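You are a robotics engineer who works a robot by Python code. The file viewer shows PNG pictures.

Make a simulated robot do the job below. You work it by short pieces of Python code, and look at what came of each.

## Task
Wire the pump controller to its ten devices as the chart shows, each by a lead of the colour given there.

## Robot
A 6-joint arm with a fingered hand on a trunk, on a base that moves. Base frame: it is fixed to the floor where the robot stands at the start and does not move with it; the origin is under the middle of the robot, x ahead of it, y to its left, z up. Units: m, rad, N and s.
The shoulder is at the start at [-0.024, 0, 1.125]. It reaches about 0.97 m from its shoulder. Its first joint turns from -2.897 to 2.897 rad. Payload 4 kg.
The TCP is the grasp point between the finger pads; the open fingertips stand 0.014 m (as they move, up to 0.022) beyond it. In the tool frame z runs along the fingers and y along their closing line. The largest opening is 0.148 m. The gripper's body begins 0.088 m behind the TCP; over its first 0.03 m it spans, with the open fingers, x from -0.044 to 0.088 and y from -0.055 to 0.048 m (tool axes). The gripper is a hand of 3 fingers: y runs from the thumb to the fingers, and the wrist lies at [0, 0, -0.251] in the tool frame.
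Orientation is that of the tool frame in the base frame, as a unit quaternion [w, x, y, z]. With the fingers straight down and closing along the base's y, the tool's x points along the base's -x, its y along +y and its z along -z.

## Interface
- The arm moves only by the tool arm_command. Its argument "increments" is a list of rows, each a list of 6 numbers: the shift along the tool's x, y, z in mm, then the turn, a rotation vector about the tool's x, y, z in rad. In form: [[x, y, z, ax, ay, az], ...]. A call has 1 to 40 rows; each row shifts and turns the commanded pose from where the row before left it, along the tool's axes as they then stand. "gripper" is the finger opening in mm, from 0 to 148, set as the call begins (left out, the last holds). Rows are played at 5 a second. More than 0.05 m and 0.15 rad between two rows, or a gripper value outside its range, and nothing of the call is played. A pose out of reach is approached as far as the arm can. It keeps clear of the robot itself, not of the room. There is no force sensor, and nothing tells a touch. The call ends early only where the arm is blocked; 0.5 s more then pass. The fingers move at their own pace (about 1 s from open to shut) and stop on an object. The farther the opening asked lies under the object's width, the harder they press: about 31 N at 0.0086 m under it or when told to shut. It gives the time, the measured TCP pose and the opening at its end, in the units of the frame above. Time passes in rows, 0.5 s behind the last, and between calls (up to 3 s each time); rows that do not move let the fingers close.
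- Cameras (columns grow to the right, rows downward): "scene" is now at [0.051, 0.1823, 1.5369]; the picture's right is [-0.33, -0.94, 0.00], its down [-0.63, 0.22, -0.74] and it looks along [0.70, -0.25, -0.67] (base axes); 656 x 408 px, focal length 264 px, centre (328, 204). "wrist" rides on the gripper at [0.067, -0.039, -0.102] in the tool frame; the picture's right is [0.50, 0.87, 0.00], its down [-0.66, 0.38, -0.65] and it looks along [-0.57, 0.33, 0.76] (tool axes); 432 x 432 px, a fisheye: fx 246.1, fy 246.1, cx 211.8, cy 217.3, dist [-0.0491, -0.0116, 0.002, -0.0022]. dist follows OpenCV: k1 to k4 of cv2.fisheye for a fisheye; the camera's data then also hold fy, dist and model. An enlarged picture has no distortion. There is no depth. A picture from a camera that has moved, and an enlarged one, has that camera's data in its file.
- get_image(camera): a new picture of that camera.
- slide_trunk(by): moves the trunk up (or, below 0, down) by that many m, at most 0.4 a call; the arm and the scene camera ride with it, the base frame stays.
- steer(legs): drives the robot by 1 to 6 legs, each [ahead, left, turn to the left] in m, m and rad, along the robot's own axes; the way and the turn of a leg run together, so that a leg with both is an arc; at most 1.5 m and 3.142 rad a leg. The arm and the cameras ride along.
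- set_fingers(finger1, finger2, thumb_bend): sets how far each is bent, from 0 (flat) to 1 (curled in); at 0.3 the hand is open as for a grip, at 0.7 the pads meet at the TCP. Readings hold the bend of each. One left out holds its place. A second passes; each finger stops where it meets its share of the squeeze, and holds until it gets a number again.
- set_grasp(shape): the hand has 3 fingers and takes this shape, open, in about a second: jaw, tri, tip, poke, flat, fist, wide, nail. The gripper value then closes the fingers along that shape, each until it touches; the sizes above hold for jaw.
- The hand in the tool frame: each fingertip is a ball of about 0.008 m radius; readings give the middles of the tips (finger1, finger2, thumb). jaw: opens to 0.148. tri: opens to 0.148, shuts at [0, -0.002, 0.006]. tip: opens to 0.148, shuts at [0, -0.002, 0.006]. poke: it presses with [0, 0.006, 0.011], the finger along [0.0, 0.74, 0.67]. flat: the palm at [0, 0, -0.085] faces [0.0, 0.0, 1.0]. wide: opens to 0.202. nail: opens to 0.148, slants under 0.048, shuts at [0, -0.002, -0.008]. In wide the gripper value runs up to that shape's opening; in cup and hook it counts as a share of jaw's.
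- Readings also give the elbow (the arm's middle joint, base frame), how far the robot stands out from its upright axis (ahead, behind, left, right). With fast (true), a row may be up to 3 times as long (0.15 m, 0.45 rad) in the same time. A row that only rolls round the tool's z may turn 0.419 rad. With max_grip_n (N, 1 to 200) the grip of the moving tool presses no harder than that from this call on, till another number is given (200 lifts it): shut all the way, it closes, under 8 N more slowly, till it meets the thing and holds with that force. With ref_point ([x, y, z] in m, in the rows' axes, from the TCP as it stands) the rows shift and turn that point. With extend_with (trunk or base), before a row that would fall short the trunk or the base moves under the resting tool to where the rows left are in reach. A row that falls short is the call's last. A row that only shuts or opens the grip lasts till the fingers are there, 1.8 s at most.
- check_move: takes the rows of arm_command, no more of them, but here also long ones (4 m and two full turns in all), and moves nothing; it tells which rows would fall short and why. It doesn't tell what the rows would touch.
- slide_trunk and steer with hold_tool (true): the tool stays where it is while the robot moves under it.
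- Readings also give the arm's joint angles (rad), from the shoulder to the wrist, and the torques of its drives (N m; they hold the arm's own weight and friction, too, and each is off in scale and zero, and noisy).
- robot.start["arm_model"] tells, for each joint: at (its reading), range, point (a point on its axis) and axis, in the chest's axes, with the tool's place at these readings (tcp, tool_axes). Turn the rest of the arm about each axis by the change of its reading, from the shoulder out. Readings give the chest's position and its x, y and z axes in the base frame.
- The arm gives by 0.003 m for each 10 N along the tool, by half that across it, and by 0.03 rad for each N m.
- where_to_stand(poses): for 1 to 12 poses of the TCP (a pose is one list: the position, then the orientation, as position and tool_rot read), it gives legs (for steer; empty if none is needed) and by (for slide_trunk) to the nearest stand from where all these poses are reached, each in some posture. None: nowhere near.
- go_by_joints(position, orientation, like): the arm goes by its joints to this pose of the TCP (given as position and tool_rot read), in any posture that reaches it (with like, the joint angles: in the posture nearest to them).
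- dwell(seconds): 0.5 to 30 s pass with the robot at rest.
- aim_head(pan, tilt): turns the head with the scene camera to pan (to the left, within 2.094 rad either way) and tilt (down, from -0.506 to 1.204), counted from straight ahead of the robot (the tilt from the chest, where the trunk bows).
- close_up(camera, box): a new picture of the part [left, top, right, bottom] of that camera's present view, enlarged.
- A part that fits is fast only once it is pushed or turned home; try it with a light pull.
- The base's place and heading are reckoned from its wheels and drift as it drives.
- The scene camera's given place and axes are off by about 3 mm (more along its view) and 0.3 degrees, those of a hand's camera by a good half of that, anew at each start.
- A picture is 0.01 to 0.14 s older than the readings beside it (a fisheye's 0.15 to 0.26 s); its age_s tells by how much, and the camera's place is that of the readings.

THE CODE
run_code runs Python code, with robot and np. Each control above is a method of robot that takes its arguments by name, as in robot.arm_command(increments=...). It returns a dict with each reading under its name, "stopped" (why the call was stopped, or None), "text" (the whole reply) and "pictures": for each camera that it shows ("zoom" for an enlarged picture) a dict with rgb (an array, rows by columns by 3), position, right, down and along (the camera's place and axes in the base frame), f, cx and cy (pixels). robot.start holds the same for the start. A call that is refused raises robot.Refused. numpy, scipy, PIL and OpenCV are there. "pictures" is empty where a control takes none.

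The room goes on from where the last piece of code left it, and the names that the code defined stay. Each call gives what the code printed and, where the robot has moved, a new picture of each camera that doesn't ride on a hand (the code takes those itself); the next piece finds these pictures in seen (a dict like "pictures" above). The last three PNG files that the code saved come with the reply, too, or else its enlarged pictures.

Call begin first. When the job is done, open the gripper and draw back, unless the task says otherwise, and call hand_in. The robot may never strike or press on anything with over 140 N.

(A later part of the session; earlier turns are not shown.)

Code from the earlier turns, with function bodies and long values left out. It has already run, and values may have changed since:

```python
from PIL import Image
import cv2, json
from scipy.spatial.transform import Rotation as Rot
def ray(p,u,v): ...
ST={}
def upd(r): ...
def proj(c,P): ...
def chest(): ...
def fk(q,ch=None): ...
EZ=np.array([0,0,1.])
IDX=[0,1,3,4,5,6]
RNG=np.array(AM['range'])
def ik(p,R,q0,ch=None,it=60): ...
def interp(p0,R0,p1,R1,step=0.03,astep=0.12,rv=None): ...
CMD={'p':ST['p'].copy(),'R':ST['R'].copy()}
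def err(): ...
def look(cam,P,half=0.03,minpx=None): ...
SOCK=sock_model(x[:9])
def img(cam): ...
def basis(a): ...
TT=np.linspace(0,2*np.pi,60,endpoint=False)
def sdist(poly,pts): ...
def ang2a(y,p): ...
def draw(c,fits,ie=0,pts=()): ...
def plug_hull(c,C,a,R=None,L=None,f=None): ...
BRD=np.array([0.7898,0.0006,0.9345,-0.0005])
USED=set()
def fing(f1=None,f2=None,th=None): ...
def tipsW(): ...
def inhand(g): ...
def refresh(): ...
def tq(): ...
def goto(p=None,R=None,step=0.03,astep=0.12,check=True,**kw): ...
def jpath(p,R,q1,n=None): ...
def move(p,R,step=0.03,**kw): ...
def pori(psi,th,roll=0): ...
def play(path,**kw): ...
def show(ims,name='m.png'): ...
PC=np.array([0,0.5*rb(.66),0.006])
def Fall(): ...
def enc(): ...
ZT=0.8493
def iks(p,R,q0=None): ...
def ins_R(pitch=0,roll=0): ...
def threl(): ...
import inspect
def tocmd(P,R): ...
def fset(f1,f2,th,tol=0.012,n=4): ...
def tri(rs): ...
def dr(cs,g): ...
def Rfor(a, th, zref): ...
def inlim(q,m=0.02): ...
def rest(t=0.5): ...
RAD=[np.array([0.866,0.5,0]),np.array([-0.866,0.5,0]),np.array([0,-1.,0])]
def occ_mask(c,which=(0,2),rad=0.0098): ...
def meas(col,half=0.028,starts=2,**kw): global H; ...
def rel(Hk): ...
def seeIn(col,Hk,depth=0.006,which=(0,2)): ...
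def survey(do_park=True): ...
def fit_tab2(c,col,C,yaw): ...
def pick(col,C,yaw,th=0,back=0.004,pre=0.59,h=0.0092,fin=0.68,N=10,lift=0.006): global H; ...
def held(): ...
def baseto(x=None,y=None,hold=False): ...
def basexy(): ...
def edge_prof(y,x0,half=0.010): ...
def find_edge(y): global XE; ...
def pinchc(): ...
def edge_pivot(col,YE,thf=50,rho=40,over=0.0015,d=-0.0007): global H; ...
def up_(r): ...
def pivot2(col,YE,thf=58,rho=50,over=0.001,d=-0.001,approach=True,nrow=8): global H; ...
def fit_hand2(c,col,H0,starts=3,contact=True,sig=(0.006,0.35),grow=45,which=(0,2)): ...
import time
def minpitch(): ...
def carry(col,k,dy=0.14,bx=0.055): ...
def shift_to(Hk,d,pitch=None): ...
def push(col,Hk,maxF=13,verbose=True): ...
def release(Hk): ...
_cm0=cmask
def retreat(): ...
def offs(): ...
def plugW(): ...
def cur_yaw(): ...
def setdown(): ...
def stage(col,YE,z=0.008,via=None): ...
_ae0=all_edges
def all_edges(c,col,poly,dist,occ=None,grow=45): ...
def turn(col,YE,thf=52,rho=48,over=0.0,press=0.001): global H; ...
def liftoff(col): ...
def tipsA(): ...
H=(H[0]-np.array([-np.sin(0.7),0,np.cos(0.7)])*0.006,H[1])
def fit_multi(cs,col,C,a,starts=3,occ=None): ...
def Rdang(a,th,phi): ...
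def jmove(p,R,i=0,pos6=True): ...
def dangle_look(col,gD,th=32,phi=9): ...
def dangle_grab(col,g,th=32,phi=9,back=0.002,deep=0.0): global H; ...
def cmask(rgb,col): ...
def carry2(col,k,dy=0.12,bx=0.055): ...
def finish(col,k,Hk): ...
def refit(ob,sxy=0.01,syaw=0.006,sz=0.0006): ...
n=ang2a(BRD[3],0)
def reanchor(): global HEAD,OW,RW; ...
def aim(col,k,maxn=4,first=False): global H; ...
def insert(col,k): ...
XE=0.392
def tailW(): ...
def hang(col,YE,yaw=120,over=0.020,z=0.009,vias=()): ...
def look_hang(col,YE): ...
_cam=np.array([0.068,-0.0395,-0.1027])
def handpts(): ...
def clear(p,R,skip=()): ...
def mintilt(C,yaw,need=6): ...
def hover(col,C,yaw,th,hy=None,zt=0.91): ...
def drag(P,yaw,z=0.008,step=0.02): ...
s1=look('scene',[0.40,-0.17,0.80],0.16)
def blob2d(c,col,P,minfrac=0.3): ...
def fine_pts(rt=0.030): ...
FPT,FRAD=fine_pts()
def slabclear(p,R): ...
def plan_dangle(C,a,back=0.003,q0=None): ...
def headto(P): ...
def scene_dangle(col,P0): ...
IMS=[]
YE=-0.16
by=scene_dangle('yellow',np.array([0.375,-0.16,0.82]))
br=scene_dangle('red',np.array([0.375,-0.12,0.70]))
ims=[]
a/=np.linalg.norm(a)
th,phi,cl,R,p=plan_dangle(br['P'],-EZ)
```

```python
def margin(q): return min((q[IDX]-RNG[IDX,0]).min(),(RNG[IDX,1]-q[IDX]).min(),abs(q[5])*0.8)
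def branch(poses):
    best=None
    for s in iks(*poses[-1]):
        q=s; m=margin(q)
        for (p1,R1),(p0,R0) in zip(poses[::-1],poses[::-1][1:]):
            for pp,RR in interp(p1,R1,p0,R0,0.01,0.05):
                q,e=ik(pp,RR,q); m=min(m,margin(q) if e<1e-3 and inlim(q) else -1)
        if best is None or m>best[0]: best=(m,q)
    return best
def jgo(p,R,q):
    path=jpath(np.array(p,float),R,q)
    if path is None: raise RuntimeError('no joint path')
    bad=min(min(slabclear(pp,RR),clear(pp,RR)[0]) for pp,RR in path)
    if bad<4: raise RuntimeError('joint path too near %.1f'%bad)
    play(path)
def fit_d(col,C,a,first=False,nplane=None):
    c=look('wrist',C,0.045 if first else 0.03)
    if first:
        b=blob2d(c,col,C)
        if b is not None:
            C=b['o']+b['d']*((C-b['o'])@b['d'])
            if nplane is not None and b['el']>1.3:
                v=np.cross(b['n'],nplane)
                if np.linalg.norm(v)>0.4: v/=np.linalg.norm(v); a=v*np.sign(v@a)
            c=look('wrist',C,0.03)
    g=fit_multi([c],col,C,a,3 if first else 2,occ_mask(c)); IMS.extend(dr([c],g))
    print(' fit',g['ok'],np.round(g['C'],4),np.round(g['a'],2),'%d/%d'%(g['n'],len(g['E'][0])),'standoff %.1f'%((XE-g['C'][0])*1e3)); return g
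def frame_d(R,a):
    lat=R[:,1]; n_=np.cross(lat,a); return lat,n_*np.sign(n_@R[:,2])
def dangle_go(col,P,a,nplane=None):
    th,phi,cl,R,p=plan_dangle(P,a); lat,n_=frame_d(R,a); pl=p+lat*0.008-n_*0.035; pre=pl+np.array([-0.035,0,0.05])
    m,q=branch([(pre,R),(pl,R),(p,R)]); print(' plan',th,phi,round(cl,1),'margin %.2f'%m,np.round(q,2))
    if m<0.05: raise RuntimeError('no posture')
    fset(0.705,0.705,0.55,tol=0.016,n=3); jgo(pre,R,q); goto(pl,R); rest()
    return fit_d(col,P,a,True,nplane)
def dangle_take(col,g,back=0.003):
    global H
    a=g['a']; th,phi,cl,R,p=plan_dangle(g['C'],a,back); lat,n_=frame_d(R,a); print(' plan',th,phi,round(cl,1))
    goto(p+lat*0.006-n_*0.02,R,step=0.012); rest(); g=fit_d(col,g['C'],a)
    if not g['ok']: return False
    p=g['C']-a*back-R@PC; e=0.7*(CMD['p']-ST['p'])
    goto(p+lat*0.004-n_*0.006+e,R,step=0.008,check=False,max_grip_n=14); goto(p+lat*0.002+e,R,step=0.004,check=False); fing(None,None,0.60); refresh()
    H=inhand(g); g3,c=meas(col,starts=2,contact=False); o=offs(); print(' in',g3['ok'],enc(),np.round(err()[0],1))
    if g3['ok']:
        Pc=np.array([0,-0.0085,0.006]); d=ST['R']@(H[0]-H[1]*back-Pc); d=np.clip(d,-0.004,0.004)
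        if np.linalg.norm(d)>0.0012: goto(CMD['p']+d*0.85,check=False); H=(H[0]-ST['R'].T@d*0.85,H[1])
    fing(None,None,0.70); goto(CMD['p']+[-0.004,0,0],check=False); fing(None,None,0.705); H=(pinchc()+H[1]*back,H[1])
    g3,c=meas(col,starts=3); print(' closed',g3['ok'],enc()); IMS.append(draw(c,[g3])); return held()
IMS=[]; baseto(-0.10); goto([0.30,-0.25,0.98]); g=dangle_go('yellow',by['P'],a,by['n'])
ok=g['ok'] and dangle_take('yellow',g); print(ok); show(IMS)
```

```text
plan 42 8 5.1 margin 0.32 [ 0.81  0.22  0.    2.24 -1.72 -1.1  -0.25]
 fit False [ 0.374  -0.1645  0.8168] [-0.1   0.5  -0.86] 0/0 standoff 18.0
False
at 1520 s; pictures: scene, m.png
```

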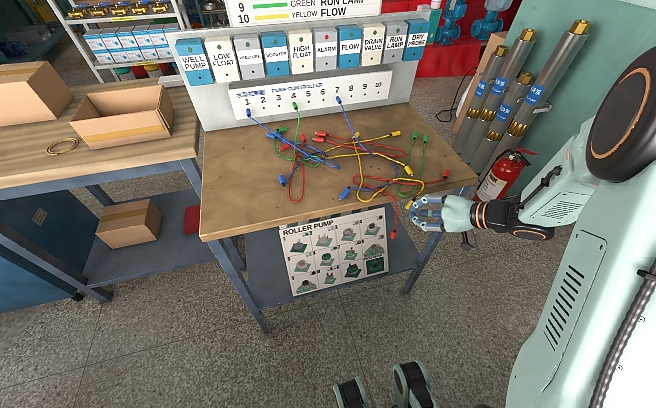

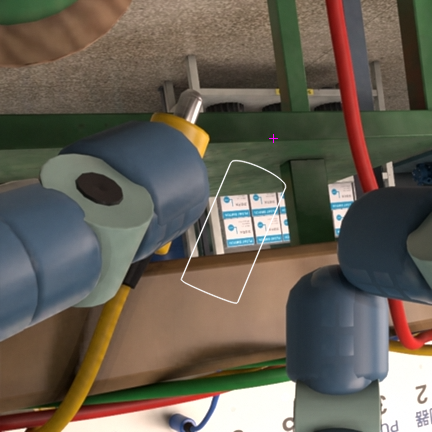

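```python
def far_look(col,bs,a):
    R=CMD['R']; P=bs['P']; goto(P-R@np.array([0.028,-0.022,0.075]),R); rest(); c=look('wrist',P,0.07); b=blob2d(c,col,P)
    if b is None: IMS.append(c); print(' not seen'); return None
    C,e=tri([(b['o'],b['d']),(bs['o'],bs['d'])]); C=b['o']+b['d']*((C-b['o'])@b['d']); v=np.cross(b['n'],bs['n'])
    if np.linalg.norm(v)>0.35 and b['el']>1.3 and bs['el']>1.3: v/=np.linalg.norm(v); a=v*np.sign(v@a)
    print(' tri',np.round(C,4),'miss %.1f'%(e[0]*2e3),np.round(a,2)); return fit_d(col,C,a)
IMS=[]; g=far_look('yellow',by,a); show(IMS)
```

```text
tri [ 0.3862 -0.174   0.7997] miss 1.4 [-0.04  0.46 -0.89]
 fit True [ 0.3837 -0.1768  0.8036] [-0.06  0.47 -0.88] 119/131 standoff 8.3
at 1521 s; pictures: scene, m.png
```

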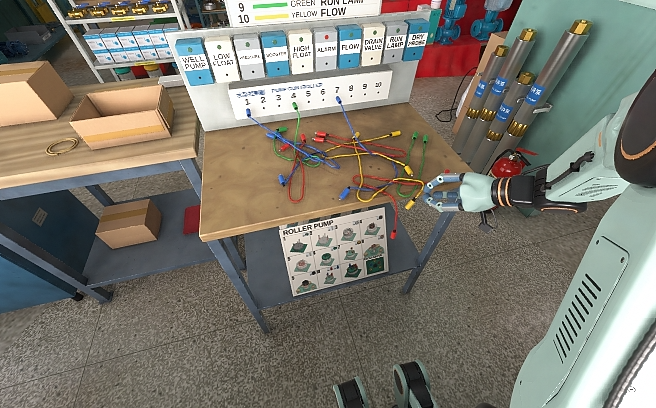

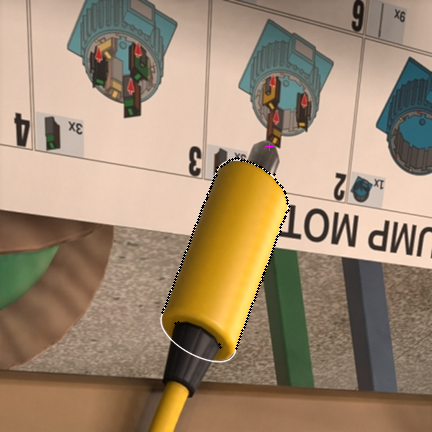

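```python
IMS=[]; print(plan_dangle(g['C'],g['a'])[:3])
th,phi,cl,R,p=plan_dangle(g['C'],g['a']); lat,n_=frame_d(R,g['a']); goto(p+lat*0.007-n_*0.045,R)
ok=dangle_take('yellow',g); print(ok); show(IMS)
```

```text
(38, 45, np.float64(5.142741415524522))
 plan 38 45 5.1
 fit True [ 0.3861 -0.1753  0.803 ] [-0.03  0.51 -0.86] 83/140 standoff 5.9
 in True th_rel 42.0 beta 2.3 th(-3.2 -15.7 0.3) f2(-7.2 15.2 -4.2) f1(4.2 15.5 6.0) [-0.5 -1.1 -1.7]
 closed True th_rel 36.9 beta 0.7 th(-2.2 -12.2 0.1) f2(-10.9 8.8 -2.9) f1(1.4 11.8 6.3)
True
at 1530 s; pictures: scene, m.png
```

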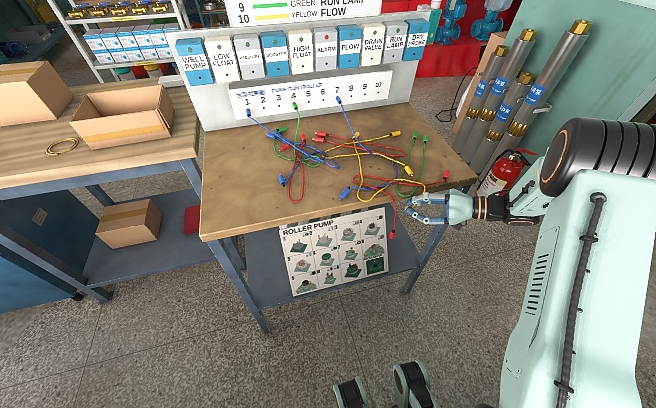

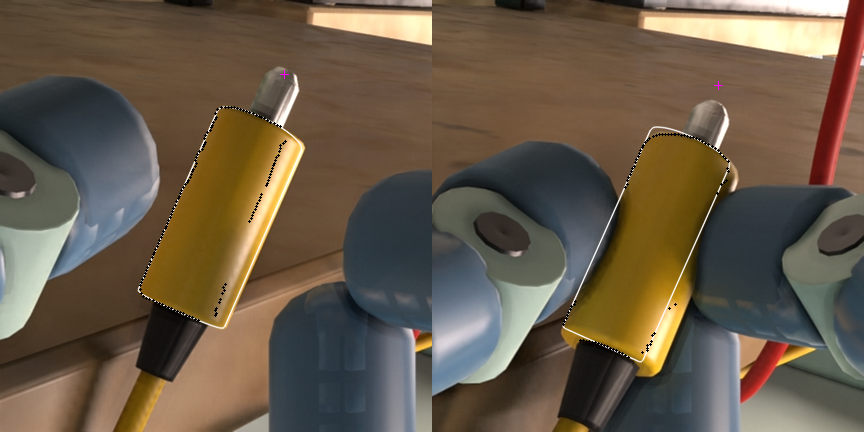

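```python
refresh(); c=look('wrist',ST['p']+ST['R']@(H[0]+H[1]*0.003),0.028); h=cv2.cvtColor(cv2.GaussianBlur(c['rgb'].astype(np.float32)/255,(0,0),1.1),cv2.COLOR_RGB2HSV)
for v in (170,330):
    print(v,[(u,int(h[v,u,0]),round(float(h[v,u,1]),2),int(h[v,u,2]*255)) for u in (range(190,320,7) if v==170 else range(125,260,7))])
def cmask(rgb,col):
    m=_cm0(rgb,col)
    h=cv2.cvtColor(cv2.GaussianBlur(rgb.astype(np.float32)/255,(0,0),1.1),cv2.COLOR_RGB2HSV); Hh,S,V=h[...,0],h[...,1],h[...,2]*255
    if col=='blue': x=(((Hh>217)&(S>.26))|((Hh>221)&(S>.16)&(V>60)))&(Hh<290)&(V>28)
    if col=='yellow': x=(Hh>38.5)&(Hh<66)&(((S>.38)&(V>40))|((S>.22)&(V>150)&(Hh>40)))
    if col=='red': x=((Hh<11)|(Hh>335))&(((S>.36)&(V>35))|((S>.22)&(V>130)))
    if col=='green': x=(Hh>88)&(Hh<160)&(((S>.36)&(V>28))|((S>.25)&(V>110)))
    return m|x.astype(np.uint8)
g,c=meas('yellow',starts=3); print(g['ok'],g['n'],len(g['E'][0]),enc()); show([draw(c,[g]),cv2.cvtColor(cmask(c['rgb'],'yellow')*255,cv2.COLOR_GRAY2RGB)])
```

```text
170 [(190, 28, 0.46, 113), (197, 39, 0.74, 136), (204, 38, 0.79, 137), (211, 39, 0.81, 134), (218, 38, 0.78, 131), (225, 39, 0.8, 129), (232, 40, 0.82, 130), (239, 40, 0.84, 129), (246, 41, 0.84, 129), (253, 42, 0.86, 123), (260, 42, 0.89, 115), (267, 42, 0.88, 109), (274, 41, 0.86, 107), (281, 40, 0.73, 112), (288, 36, 0.59, 128), (295, 32, 0.4, 199), (302, 28, 0.42, 123), (309, 27, 0.42, 124), (316, 28, 0.43, 125)]
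330 [(125, 37, 0.8, 149), (132, 42, 0.87, 160), (139, 43, 0.86, 160), (146, 44, 0.82, 150), (153, 44, 0.8, 137), (160, 43, 0.78, 130), (167, 43, 0.77, 129), (174, 43, 0.85, 128), (181, 42, 0.87, 133), (188, 42, 0.88, 147), (195, 40, 0.85, 170), (202, 40, 0.79, 195), (209, 38, 0.69, 226), (216, 39, 0.51, 254), (223, 59, 0.22, 254), (230, 49, 0.55, 252), (237, 47, 0.61, 222), (244, 90, 0.14, 48), (251, 178, 0.13, 69), (258, 199, 0.14, 73)]
False 40 81 th_rel 36.9 beta 0.7 th(-2.2 -12.2 0.1) f2(-10.9 8.8 -2.9) f1(1.4 11.8 6.3)
at 1530 s; pictures: m.png
```

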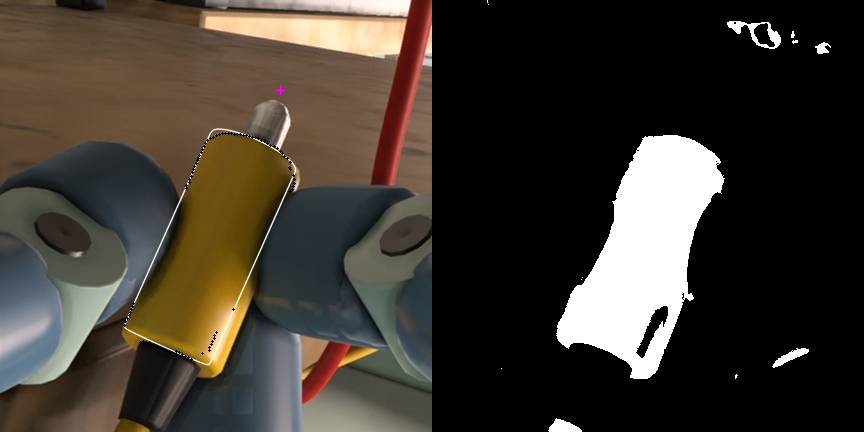

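```python
def cone_hull(c,C,a,s0,r0,s1,r1):
    e1,e2=basis(a); ring=np.outer(np.cos(TT),e1)+np.outer(np.sin(TT),e2)
    uv=proj(c,np.vstack([C+a*s0+ring*r0,C+a*s1+ring*r1])); return uv[cv2.convexHull(uv.astype(np.float32),returnPoints=False)[:,0]]
def shape_res(c,C,a,R,E):
    r=sdist(plug_hull(c,C,a,R=R),E); s=(c['position']-C)@a
    if abs(s)>0.015:
        r2=sdist(cone_hull(c,C,a,-0.015,0.00435,-0.025,0.0031) if s<0 else cone_hull(c,C,a,0.015,0.0024,0.023,0.0024),E)
        r=np.maximum(r,-r2)
    return r
src=inspect.getsource(_ae0).replace("np.ones((7,7),np.uint8))","np.ones((13,13),np.uint8))").replace("cv2.RETR_LIST","cv2.RETR_EXTERNAL").replace("np.ones((5,5),np.uint8)); m0=","np.ones((7,7),np.uint8)); m0="); exec(src); AESRC=src
FH=inspect.getsource(fit_hand2).replace("sdist(plug_hull(c,CC,aa,R=x[5]),E)","shape_res(c,CC,aa,x[5],E)"); exec(FH)
FM=inspect.getsource(fit_multi).replace("sdist(plug_hull(c,CC,aa,R=0.00692),E)","shape_res(c,CC,aa,0.00692,E)"); exec(FM)
FT=inspect.getsource(fit_tab2).replace("sdist(plug_hull(c,x[:3],ang2a(x[3],x[4])),E)","shape_res(c,x[:3],ang2a(x[3],x[4]),0.00695,E)"); exec(FT)
t0=time.time(); g,c=meas('yellow',starts=3); print(time.time()-t0,g['ok'],g['n'],len(g['E'][0]),g['R'],enc()); Image.fromarray(cv2.resize(np.array(draw(c,[g])),None,fx=2,fy=2,interpolation=cv2.INTER_CUBIC)).save('m.png')
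```

```text
4.384908199310303 True 95 123 0.006978503307072475 th_rel 50.8 beta 5.6 th(-0.5 -12.4 -3.6) f2(-7.2 9.0 -8.6) f1(2.7 11.5 3.3)
at 1530 s; pictures: m.png
```

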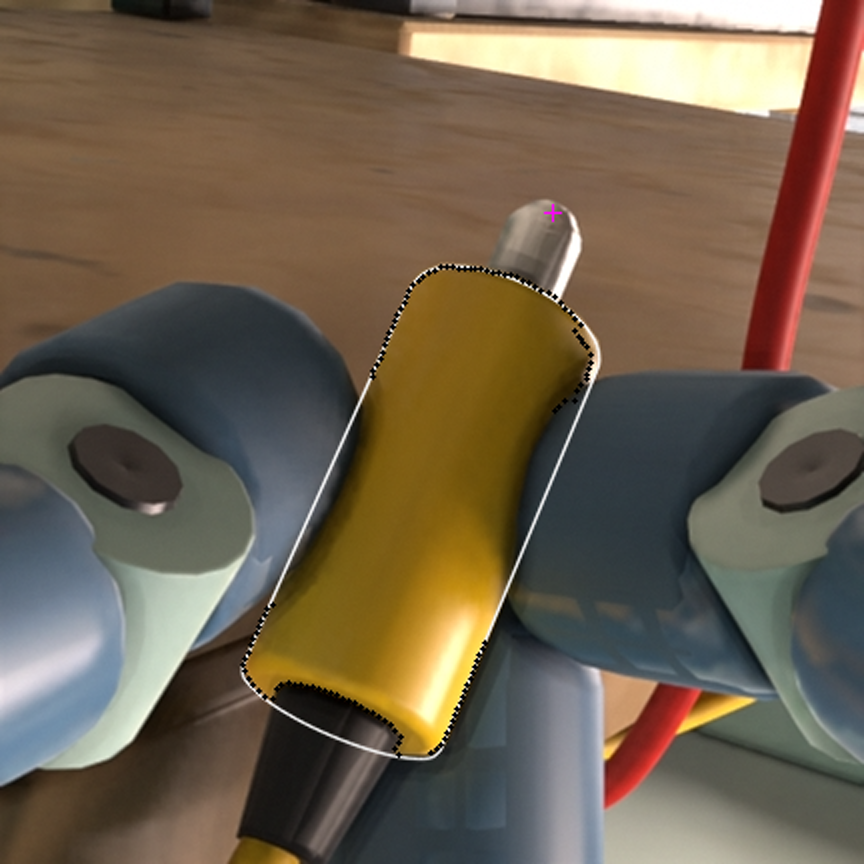

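```python
def carry2(col,k,dy=0.15,bx=0.045):
    n=ang2a(BRD[3],0); S=SOCK[k]; y0=CMD['p'][1]
    goto(CMD['p']+[-0.015,0,0.004],check=False); goto([CMD['p'][0]-0.005,y0,0.91],check=False); goto([0.41,y0,0.95])
    y1=y0+np.clip(S[1]-y0,-0.06,0.06); R=pori(0,35); p=np.array([0.52,y1,0.97]); q=[s for s in iks(p,R) if s[5]>0][0]; jgo(p,R,q)
    g,c=meas(col,starts=1); print('carry',g['ok'],enc())
    if not held(): raise RuntimeError('lost')
    by=float(np.clip(S[1]+dy,-0.2,0.3)); y2=(y1+S[1])/2; goto([0.58,y2,max(0.96,S[2]-0.03)])
    baseto(bx,by,hold=True)
    g,c=meas(col); print('carry',g['ok'],enc())
    R=ins_R(minpitch()); p=tocmd(S-n*0.04,R); move(p+[-0.03,0,0.01],R); goto(p,R); print(np.round(ST['q'],2),clear(tocmd(S+n*0.009,R),R))
src=inspect.getsource(push).replace("or gap<9.5: break","or gap<9.5 or (d[0]>8.6 and F>9.5): break"); exec(src)
IMS=[]; carry2('yellow',5); r,Hk=insert('yellow',5)
if r[0]=='in' and r[1]>5: finish('yellow',5,Hk)
show(IMS)
```

```text
carry True th_rel 60.7 beta 11.6 th(-1.2 -12.2 -4.4) f2(-5.7 8.6 -8.1) f1(2.6 12.5 3.7)
carry True th_rel 61.7 beta 9.4 th(-0.7 -10.6 -5.5) f2(-6.0 8.5 -8.4) f1(2.7 11.4 3.0)
[ 0.37  0.4   0.    1.73 -1.07 -0.49  2.43] (np.float64(-13.9), 4)
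aim True 90/97 [5, 6, 3, 8, 9] [1.9 6.2 0.3 6.1] res 0.1 tip [-41.8  -5.5   0.7] ang [-0.  -0.4] th 62.6
aim True 93/95 [5, 6, 3] [ 0.8 -0.2  0.   0.6] res 0.2 tip [-9.9 -1.6  0.2] ang [0.6 1.8] th 61.6
  push True tip [ 0.2 -0.3 -0.3] ang [0.1 0.3] F 0.9 ex -0.7 slip 0.6 gap 20.6
  push True tip [ 2.1 -0.6  1. ] ang [0.9 1.7] F 0.1 ex -1.3 slip 0.7 gap 18.7
  push True tip [ 3.1 -0.4 -0.3] ang [1.1 2.4] F 1.2 ex -2.3 slip 1.1 gap 17.8
  push True tip [ 3.5 -0.2  0.8] ang [ 3.4 -2. ] F 1.8 ex -1.1 slip 4.4 gap 15.4
  push True tip [ 3.6 -0.7 -0. ] ang [ 3.4 -6.1] F 3.2 ex -0.2 slip 8.0 gap 12.0
('in', np.float64(3.6143172919950635))
at 1559 s; pictures: scene, m.png
```

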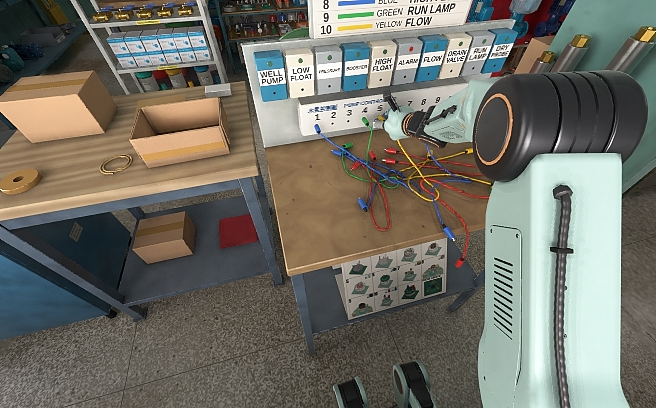

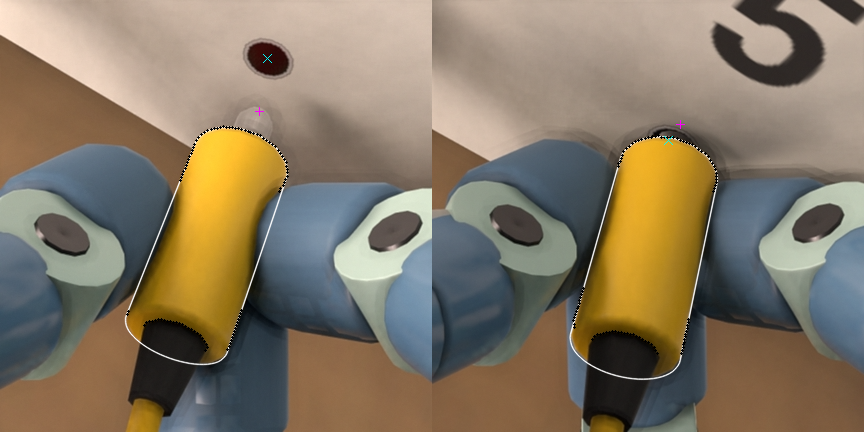

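```python
def force_x(t0):
    q=ST['q']; p0=fk(q)[0]; J=np.zeros((6,3))
    for j,k in enumerate(IDX):
        q2=q.copy(); q2[k]+=1e-5; J[j]=(fk(q2)[0]-p0)/1e-5
    w=np.array([0.25,0.15,0.4,1,1,0.3]); d=(tq()-t0)[IDX]; return np.linalg.lstsq(J*w[:,None],d*w,rcond=None)[0]
def push(col,Hk,start=True):
    n=ang2a(BRD[3],0); t0=tq().copy(); H0=H[0].copy()
    if start: shift_to(Hk,0.0015)
    upd(robot.dwell(seconds=0.5)); ds=[]
    for i in range(12):
        g,c=meas(col,starts=1); d,an=rel(Hk); F=force_x(t0)[0]; slip=-(H[0]-H0)@H[1]*1e3; ex=err()[0][0]; gap=((Hk-tipsW())@n).min()*1e3; ds.append(d[0])
        print('  push',g['ok'],'tip',np.round(d,1),'ang',np.round(an,1),'F %.1f ex %.1f slip %.1f gap %.1f'%(F,ex,slip,gap))
        if d[0]<1.3 and (ex<-3.5 or slip>2.5): IMS.append(draw(c,[g],pts=[Hk])); return 'miss',d[0]
        if F>17 or ex<-8 or slip>7.5 or gap<10.5 or (len(ds)>1 and min(ds[-2:])>8.4): break
        goto(CMD['p']+n*0.0025,check=False)
    IMS.append(draw(c,[g],pts=[Hk])); return 'in',d[0]
def regrip(col,Hk,depth,back=0.007,thumb=0.735):
    global H
    n=ang2a(BRD[3],0); goto(CMD['p']+n*(err()[0][0]*1e-3-0.0005),check=False); fing(0.69,0.69,0.60); goto(CMD['p']+CMD['R'][:,1]*0.001,check=False)
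    C=Hk+n*(depth*1e-3-0.0243); Pc=np.array([0,-0.0085,0.006]); R=CMD['R']
    goto(C-n*back-R@Pc+R[:,1]*0.002,R,check=False,step=0.005); fing(0.705,0.705,0.61); rest(); H=(ST['R'].T@(C-ST['p']),ST['R'].T@n)
    g,c=meas(col,starts=1,contact=False,sig=(0.003,0.12)); IMS.append(draw(c,[g],pts=[Hk])); print(' loose',g['ok'],enc(),rel(Hk))
    if not g['ok']: return False
    d=ST['R']@(H[0]-H[1]*back-Pc-np.array([0,0.003,0])); goto(CMD['p']+np.clip(d,-0.006,0.006),check=False,max_grip_n=16); H=(H[0]-ST['R'].T@d,H[1]); fing(None,None,thumb); return True
IMS=[]
if regrip('yellow',Hk,3.6): r=push('yellow',Hk,False); print(r)
show(IMS)
```

```text
loose True th_rel 55.5 beta 4.3 th(-5.5 -15.1 4.0) f2(-8.1 14.2 -2.0) f1(0.3 14.4 10.6) (array([ 3.3463, -0.1701, -0.3989]), array([1.7967, 7.7069]))
  push True tip [ 2.5 -0.2 -0.7] ang [1.1 9.1] F 1.4 ex 0.2 slip -0.5 gap 24.6
  push True tip [ 3.9  1.5 -1. ] ang [1.5 9.1] F 7.1 ex -1.1 slip -0.5 gap 22.8
  push True tip [ 4.  -0.5 -0.2] ang [3.8 9.1] F 7.3 ex -2.7 slip 0.2 gap 22.4
  push True tip [ 4.   0.2 -0. ] ang [ 3.2 10.1] F 10.2 ex -3.8 slip 1.5 gap 20.9
  push True tip [ 4.2 -0.8 -0.8] ang [ 3.3 10.5] F 10.9 ex -3.7 slip 3.8 gap 18.3
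  push True tip [2.8 0.1 0.7] ang [ 5.8 -2. ] F 4.8 ex -1.7 slip 10.0 gap 14.1
('in', np.float64(2.782775043393425))
at 1570 s; pictures: scene, m.png
```

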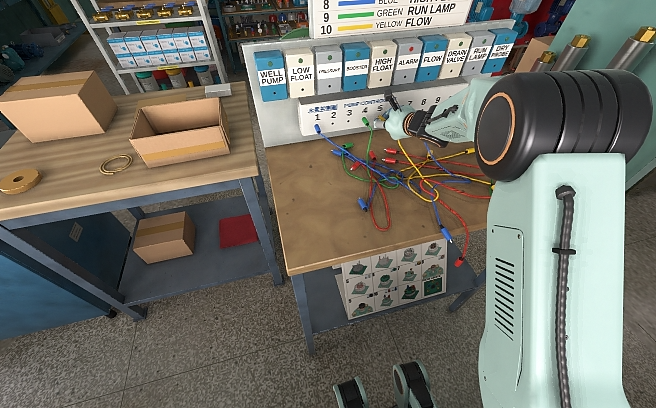

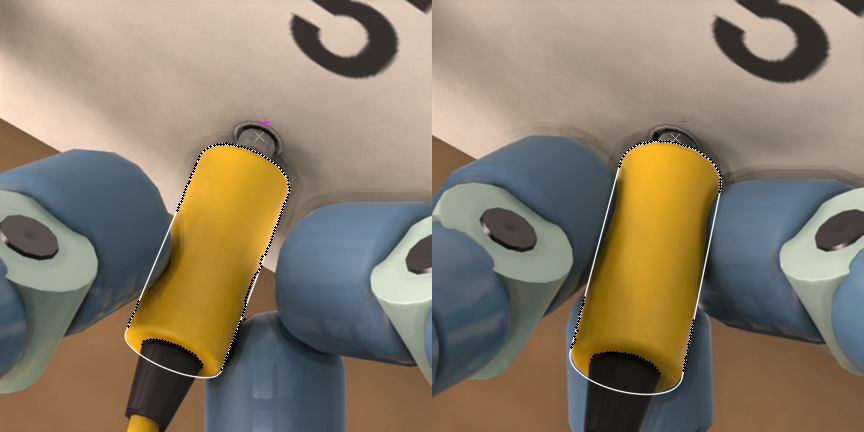

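```python
def collar(col,Hk,depth,th=80):
    global H
    n=ang2a(BRD[3],0); goto(CMD['p']+n*(err()[0][0]*1e-3-0.0005),check=False); fing(0.64,0.64,0.61)
    Pc=np.array([0,-0.003,0.006]); P=Hk+n*(depth*1e-3-0.0393-0.0095); R0=CMD['R']; R=pori(np.degrees(BRD[3]),th)
    goto(P-R0@Pc-EZ*0.002,R0,check=False,step=0.008); goto(P-R@Pc-EZ*0.002,R); rest()
    C=Hk+n*(depth*1e-3-0.0243); H=(ST['R'].T@(C-ST['p']),ST['R'].T@n); g,c=meas(col,starts=2,contact=False,sig=(0.003,0.15)); IMS.append(draw(c,[g],pts=[Hk])); print(' loose',g['ok'],enc(),rel(Hk))
    goto(P-R@Pc,R,check=False,max_grip_n=8); fing(0.705,0.705,0.675); rest(); g,c=meas(col,starts=2,contact=False,sig=(0.003,0.15)); IMS.append(draw(c,[g],pts=[Hk])); print(' collar',g['ok'],enc(),rel(Hk),Fall())
def collar_push(col,Hk,nmax=9):
    n=ang2a(BRD[3],0); t0=tq().copy()
    for i in range(nmax):
        goto(CMD['p']+n*0.0025,check=False); refresh(); F=force_x(t0)[0]; ex=err()[0][0]; gap=((Hk-tipsW())@n)*1e3; print('  F %.1f ex %.1f'%(F,ex),np.round(gap,1),Fall())
        if F>18 or ex<-8 or gap.min()<32: break
    IMS.append(look('wrist',Hk-n*0.02,0.03))
IMS=[]; collar('yellow',Hk,3.0); IMS.append(look('scene',Hk-n*0.03,0.05)); show(IMS)
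```

```text
loose True th_rel 80.3 beta -32.9 th(-21.2 -26.5 -1.2) f2(-28.3 8.4 -17.1) f1(-22.8 8.7 14.3) (array([3.7229, 0.7826, 0.1894]), array([ 6.2447, -0.3736]))
 collar True th_rel 79.4 beta -25.9 th(-23.8 -14.9 1.0) f2(-26.0 3.5 -9.0) f1(-22.0 4.8 9.4) (array([ 2.9043,  0.0438, -0.0645]), array([5.239 , 0.4585])) [  9.3   5.1   7.4  -9.6   4.1   6.8   0.4 -14.4   5.5]
at 1579 s; pictures: scene, m.png
```

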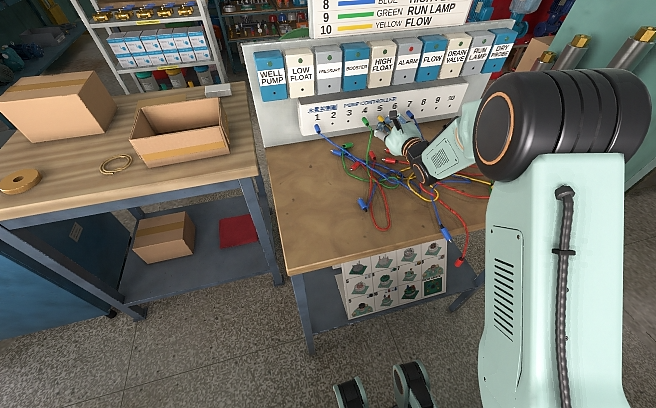

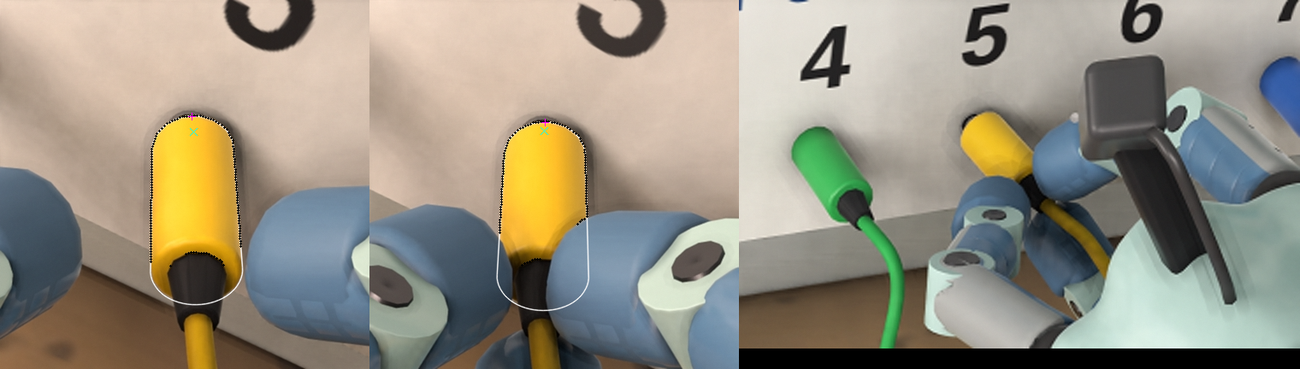

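```python
IMS=[]; goto(CMD['p']+[0,0.003,0],check=False); fing(0.705,0.705,0.70); rest(); g,c=meas('yellow',starts=2,contact=False,sig=(0.003,0.15)); IMS.append(draw(c,[g],pts=[Hk])); print(g['ok'],enc(),rel(Hk),Fall())
collar_push('yellow',Hk); IMS.append(look('scene',Hk-n*0.03,0.04)); show(IMS)
```

```text
True th_rel 79.4 beta 7.7 th(-24.5 -8.6 0.7) f2(-26.3 6.7 -6.4) f1(-23.4 6.4 7.6) (array([ 2.1621, -0.2897,  0.116 ]), array([-1.3155,  0.4966])) [  7.2   4.5   5.9  -7.1   4.7   5.6   0.3 -10.5   6.5]
  F 2.8 ex -2.4 [44.6 47.8 45.2] [  7.2   4.5   5.9  -8.2   4.    5.4   0.3 -10.5   6.5]
  F 4.2 ex -1.8 [41.5 44.7 42.1] [  7.2   4.5   5.9  -8.2   4.    5.4   0.3 -10.5   6.5]
  F 5.3 ex -3.5 [40.7 42.4 41.2] [ 8.1  6.4  5.6 -8.   5.5  6.8 -0.2 -8.9  6.6]
  F 11.0 ex -4.3 [39.3 42.  39.5] [ 7.   5.3  5.5 -8.7  6.2  5.6 -0.2 -8.9  6.6]
  F 9.2 ex -3.1 [35.1 36.6 36. ] [ 7.   7.2  6.1 -9.5  5.8  7.4  0.  -7.6  6.4]
  F 11.1 ex -4.7 [34.8 35.8 35.1] [ 7.8  6.8  5.3 -9.5  5.8  7.4  0.  -7.6  6.4]
  F 16.9 ex -6.4 [34.9 34.7 34.9] [ 6.5  7.1  4.6 -9.7  6.3  7.7 -0.8 -8.4  5.9]
  F 22.9 ex -8.8 [34.8 34.6 33.6] [ 6.5  7.1  4.6 -9.7  6.3  7.7  0.8 -9.6  6.9]
at 1586 s; pictures: scene, m.png
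```

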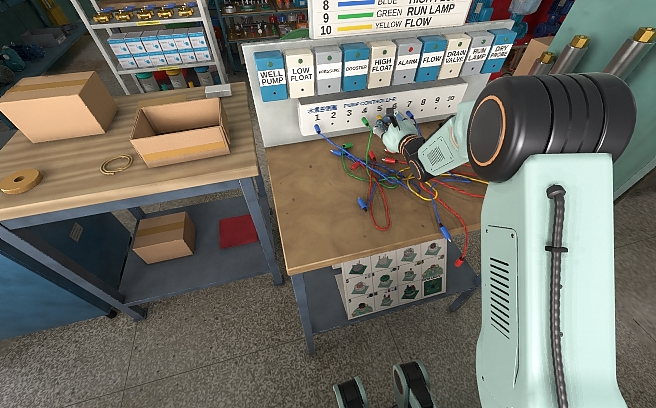

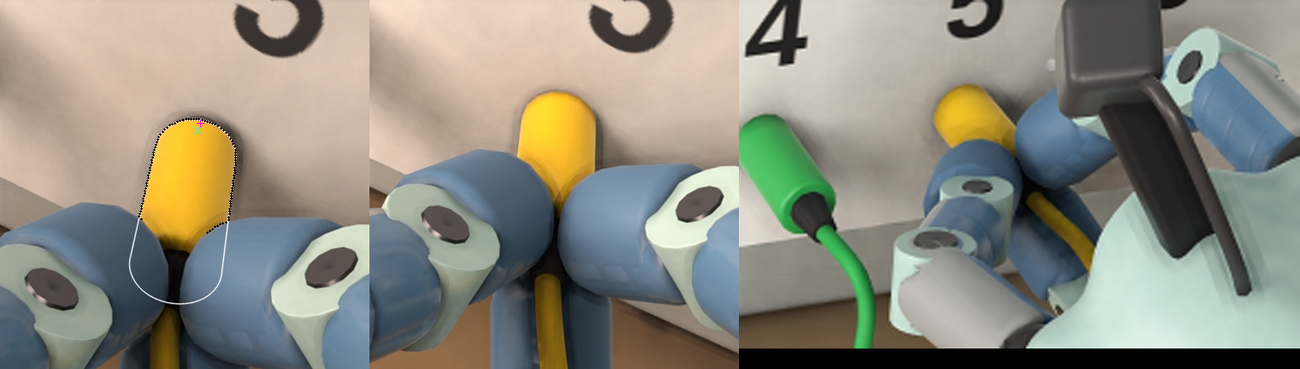

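```python
def uncollar(col,k,Hk):
    n=ang2a(BRD[3],0); goto(CMD['p']+n*(err()[0][0]*1e-3-0.001),check=False); fing(0.60,0.60,0.58); USED.add(k); goto(CMD['p']-n*0.012,check=False); rest()
    g,c=seeIn(col,Hk,0.009); dep=(g['C']+g['a']*0.0243-Hk)*1e3; print('final',g['ok'],g['n'],np.round(dep,1),np.round(g['a'],2)); IMS.append(draw(c,[g],pts=[Hk]))
    goto(CMD['p']-n*0.05+[0,0,0.012]); IMS.append(img('wrist')); goto(CMD['p']-n*0.04+[0,0,0.06])
IMS=[]; uncollar('yellow',5,Hk); show(IMS); baseto(-0.03,0.0); L=survey()
```

```text
final True 134 [ 8.8  0.3 -0.1] [1.   0.03 0.01]
red [0.712 0.069] -2 1128
red [0.714 0.006] 29 1401
red [0.675 0.136] -49 1384
red [0.671 0.026] 57 1736
red [ 0.461 -0.257] -52 1098
blue [0.752 0.171] 6 1676
blue [0.729 0.142] -160 1808
blue [0.632 0.083] 33 1080
blue [0.615 0.028] 43 856
blue [0.526 0.166] 11 1211
blue [0.395 0.005] -178 968
green [0.777 0.127] -79 1700
green [ 0.629 -0.303] -39 1128
green [ 0.602 -0.326] -35 1130
yellow [ 0.673 -0.111] 152 1049
yellow [ 0.652 -0.245] -72 1740
yellow [ 0.482 -0.207] 176 1467
at 1599 s; pictures: scene, m.png, o.png
```

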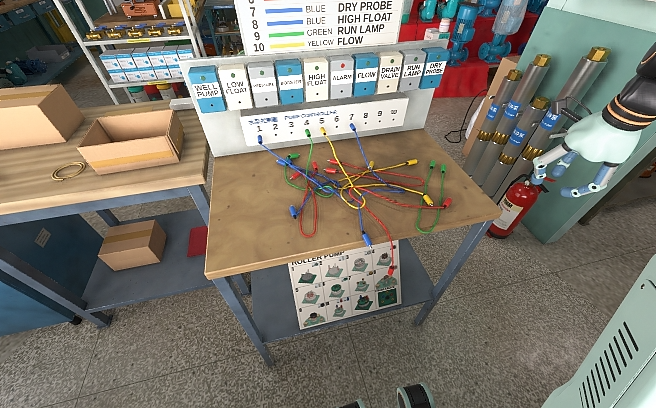

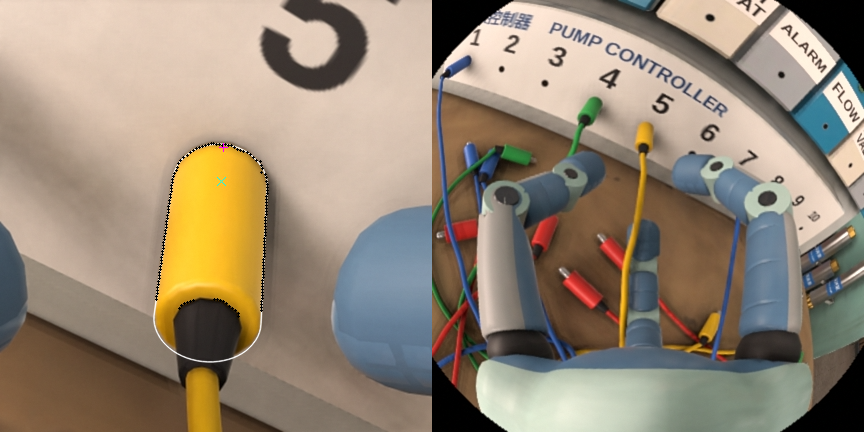

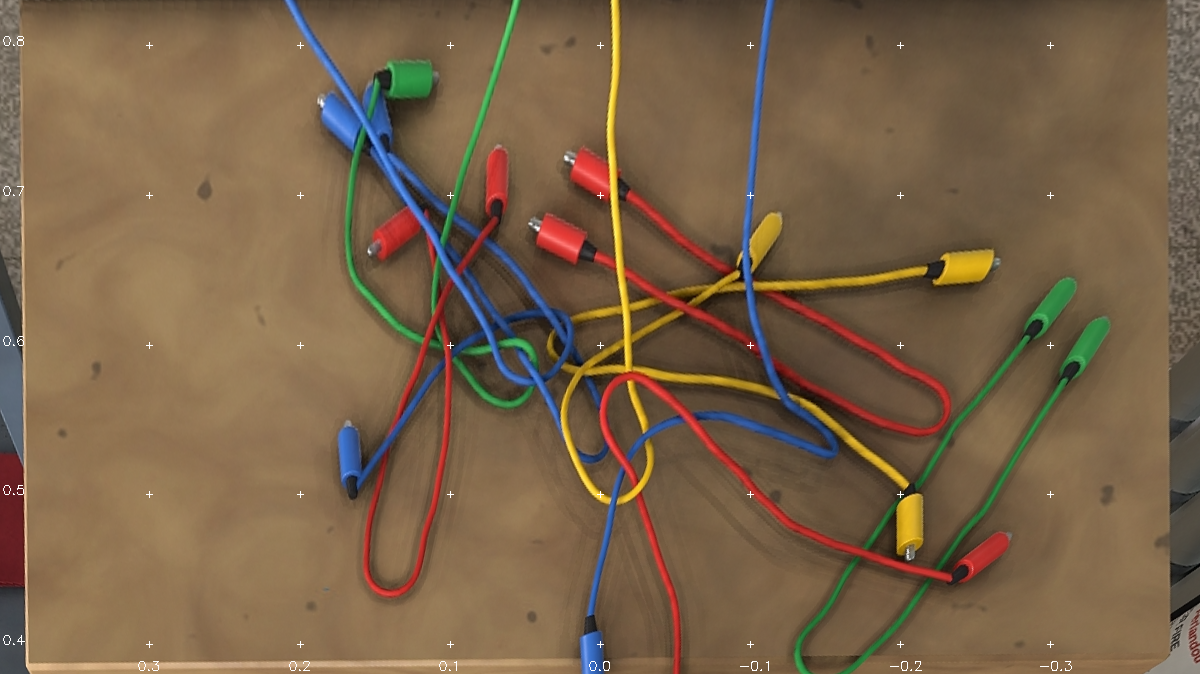

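```python
src=inspect.getsource(plan_dangle).replace("(42,38,35,32,28)","(37,34,31,28)"); exec(src)
def dangle_go(col,bs,a):
    P=bs['P']; th,phi,cl,R,p=plan_dangle(np.array([min(P[0],XE-0.016),P[1],P[2]]),a); lat,n_=frame_d(R,a); pre=P-R@np.array([0.028,-0.022,0.075]); pl=p+lat*0.007-n_*0.045
    m,q=branch([(pre,R),(pl,R),(p,R)]); print(' plan',th,phi,round(cl,1),'margin %.2f'%m,np.round(q,2))
    if m<0.05: raise RuntimeError('no posture')
    fset(0.705,0.705,0.55,tol=0.016,n=3); up=np.array([-0.03,0,max(0.02,0.90-pre[2])]); m,q=branch([(pre+up,R),(pre,R),(pl,R),(p,R)]); jgo(pre+up,R,q)
    return far_look(col,bs,a)
def grab(col,P0,a=-EZ):
    headto(P0); bs=scene_dangle(col,np.array(P0))
    if bs is None: print('not seen from head'); return False
    IMS.pop(); bs['P']=bs['o']+bs['d']*(XE-0.012-bs['o'][0])/bs['d'][0]; print(' head',np.round(bs['P'],3)); g=dangle_go(col,bs,a)
    if g is None or not g['ok']: return False
    th,phi,cl,R,p=plan_dangle(g['C'],g['a']); lat,n_=frame_d(R,g['a']); goto(p+lat*0.007-n_*0.045,R)
    return dangle_take(col,g)
def home(col,k,Hk,depth):
    n=ang2a(BRD[3],0); collar(col,Hk,depth); d,an=rel(Hk); l=np.array([-n[1],n[0],0])
    dy=np.clip((Hk-(ST['p']+ST['R']@pinchc()))@l,-0.003,0.003)
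    fing(0.705,0.705,0.70); collar_push(col,Hk); uncollar(col,k,Hk)
def plug_in(col,k):
    if threl()>44: fing(None,None,0.725)
    r,Hk=insert(col,k)
    if r[0]=='miss':
        goto(CMD['p']+[-0.04,0,0],check=False); r,Hk=insert(col,k)
    if r[0]!='in' or r[1]<2.3: print('NOT IN',r); return False,Hk
    if r[1]>8.3:
        dep=finish(col,k,Hk)
        if dep>8.2: retreat(); return True,Hk
        r=('in',dep)
    home(col,k,Hk,r[1]); return True,Hk
IMS=[]; baseto(-0.09,0.06); s=img('scene')
ok=grab('red',[0.38,-0.07,0.70]); print(ok); show(IMS)
```

```text
head [ 0.38  -0.084  0.691]
 plan 37 0 56.5 margin 0.05 [ 0.43  0.43  0.    2.51 -0.49 -0.96 -1.47]
Traceback (most recent call last):
  File "code175", line 31, in <module>
    ok=grab('red',[0.38,-0.07,0.70]); print(ok); show(IMS)
  File "code175", line 11, in grab
    IMS.pop(); bs['P']=bs['o']+bs['d']*(XE-0.012-bs['o'][0])/bs['d'][0]; print(' head',np.round(bs['P'],3)); g=dangle_go(col,bs,a)
                                                                                                               ~~~~~~~~~^^^^^^^^^^
  File "code175", line 6, in dangle_go
    fset(0.705,0.705,0.55,tol=0.016,n=3); up=np.array([-0.03,0,max(0.02,0.90-pre[2])]); m,q=branch([(pre+up,R),(pre,R),(pl,R),(p,R)]); jgo(pre+up,R,q)
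                                                                                                                                       ~~~^^^^^^^^^^^^
  File "code165", line 13, in jgo
    if path is None: raise RuntimeError('no joint path')
                     ^^^^^^^^^^^^^^^^^^^^^^^^^^^^^^^^^^^
RuntimeError: no joint path
at 1603 s; pictures: scene, 2796_zoom.png
```

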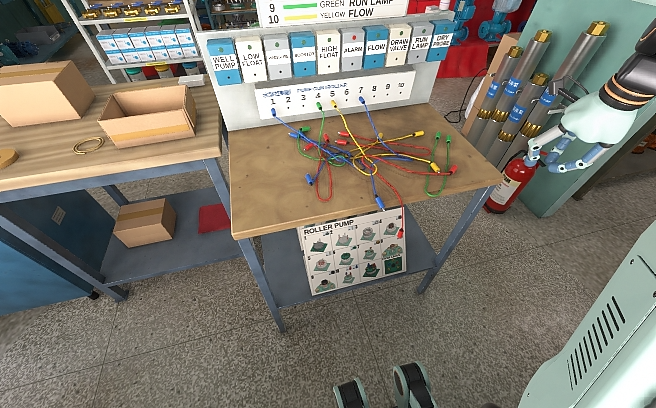

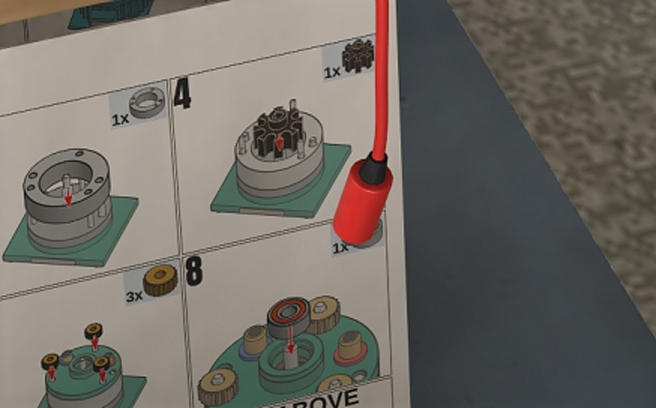

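```python
IMS=[]; goto([0.40,-0.15,1.0]); baseto(-0.12,0.19); P0=np.array([0.38,-0.084,0.69]); headto(P0); bs=scene_dangle('red',P0); bs['P']=bs['o']+bs['d']*(XE-0.012-bs['o'][0])/bs['d'][0]; print(bs['P'])
g=dangle_go('red',bs,-EZ); IMS.append(img('wrist')); show(IMS)
```

```text
[ 0.38   -0.0871  0.6948]
 plan 37 0 52.9 margin 0.36 [ 0.71  0.53  0.    2.2  -0.92 -0.85 -1.21]
 tri [ 0.3593 -0.0661  0.7288] miss 1.7 [-0.04  0.06 -1.  ]
 fit True [ 0.3562 -0.0669  0.7311] [-0.02 -0.   -1.  ] 158/166 standoff 35.8
at 1619 s; pictures: scene, m.png
```

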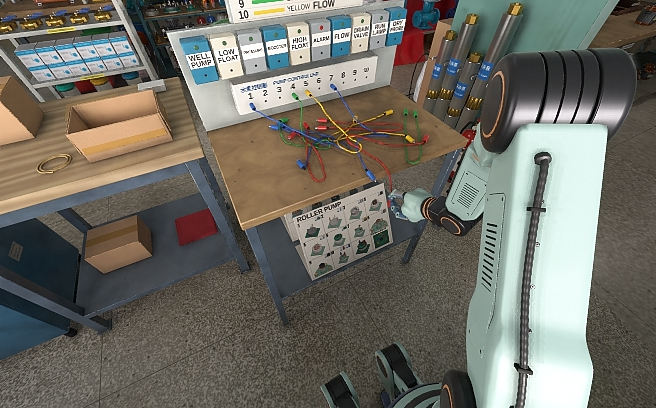

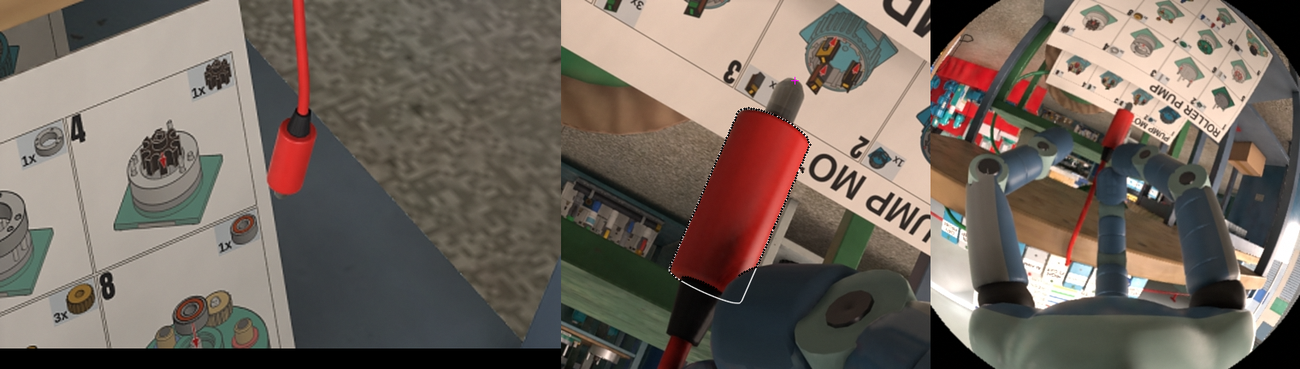

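```python
IMS=[]; th,phi,cl,R,p=plan_dangle(g['C'],g['a']); lat,n_=frame_d(R,g['a']); goto(p+lat*0.007-n_*0.04,R)
ok=dangle_take('red',g); print(ok)
if ok:
    carry2('red',6); ok,Hk=plug_in('red',6)
show(IMS)
```

```text
plan 37 0 41.0
 fit True [ 0.3567 -0.0675  0.7305] [-0.02 -0.01 -1.  ] 162/182 standoff 35.3
 in True th_rel 38.0 beta 0.1 th(-3.7 -15.5 0.2) f2(-8.9 15.4 -3.0) f1(3.5 15.1 6.0) [-1.3  0.   0.2]
 closed True th_rel 34.8 beta -1.0 th(-2.1 -12.8 -0.5) f2(-9.3 11.8 -2.2) f1(3.6 11.4 7.0)
True
carry True th_rel 38.8 beta -2.6 th(-1.8 -12.1 -0.4) f2(-9.4 12.3 -2.6) f1(1.7 11.0 8.4)
carry True th_rel 38.9 beta -2.9 th(-1.8 -12.3 -0.2) f2(-9.5 12.2 -2.4) f1(1.6 10.9 8.7)
[0.29 0.39 0.   1.44 0.46 0.47 1.  ] (np.float64(-0.9), 5)
aim True 104/128 [6, 8, 9] [0.2 2.2 0.3 6.3] res 0.3 tip [-40.4  -0.5   2. ] ang [-0.2 -0. ] th 39.3
aim True 100/125 [6, 8] [-0.8  0.5 -0.6  0.2] res 0.1 tip [-8.6 -0.3 -1.7] ang [0.  1.2] th 39.0
  push True tip [0.5 0.2 1.3] ang [1.  1.7] F 0.6 ex -1.6 slip 0.2 gap 22.2
  push True tip [2.8 0.2 1.1] ang [0.7 1.2] F 2.6 ex -1.7 slip 0.3 gap 20.9
  push True tip [3.7 0.5 0.6] ang [1.  0.7] F 4.4 ex -2.9 slip 0.7 gap 19.6
  push True tip [ 5.2 -0.3  1. ] ang [0.5 1.5] F 6.6 ex -3.0 slip 1.5 gap 18.2
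  push True tip [ 4.4 -0.9  1. ] ang [ 0.6 -0.7] F 6.9 ex -4.8 slip 3.0 gap 18.2
  push True tip [ 5.8 -0.1  1.1] ang [0.9 2.5] F 7.6 ex -3.8 slip 5.2 gap 15.1
  push True tip [ 5.5 -0.1  0.5] ang [-0.5  2.6] F 6.8 ex -3.8 slip 8.1 gap 12.6
('in', np.float64(5.526919887453126))
 loose True th_rel 76.0 beta -0.1 th(-25.6 -21.7 0.6) f2(-29.9 12.6 -16.2) f1(-21.2 12.3 17.3) (array([ 5.0077, -0.1038,  0.352 ]), array([-0.3253,  3.9285]))
 collar True th_rel 76.2 beta -0.2 th(-25.4 -10.7 1.7) f2(-27.5 7.4 -5.7) f1(-23.4 7.5 9.7) (array([ 4.5917, -0.2843,  0.5923]), array([-0.2866,  3.7579])) [  7.9   4.1   5.9  -8.1   4.    5.6  -0.4 -14.1   5.9]
  F 4.3 ex -4.1 [43.6 46.4 43.4] [ 7.9  4.1  5.9 -7.2  6.1  5.8  0.1 -9.8  7.5]
  F 5.9 ex -4.0 [41.  42.4 40.6] [ 7.1  3.5  6.  -8.2  5.4  7.4 -0.1 -9.7  7.7]
  F 4.7 ex -4.8 [39.4 41.6 41.9] [  7.3   6.3   5.9 -10.3   6.9   6.8   0.5  -7.4   4.5]
  F 6.8 ex -5.3 [39.1 39.6 38.4] [  6.2   6.4   4.4 -10.3   6.3   6.8   0.5  -8.9   6. ]
  F 13.9 ex -7.6 [37.7 38.9 38.2] [  6.2   7.1   5.6 -12.1   6.8   7.6   0.6  -7.1   6. ]
  F 16.7 ex -9.0 [38.5 38.7 38.7] [  4.8   6.3   3.9 -13.    6.2   6.8  -0.2  -7.6   4.6]
final True 144 [ 5.6  0.1 -0.5] [1.   0.06 0.06]
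at 1679 s; pictures: scene, m.png
```

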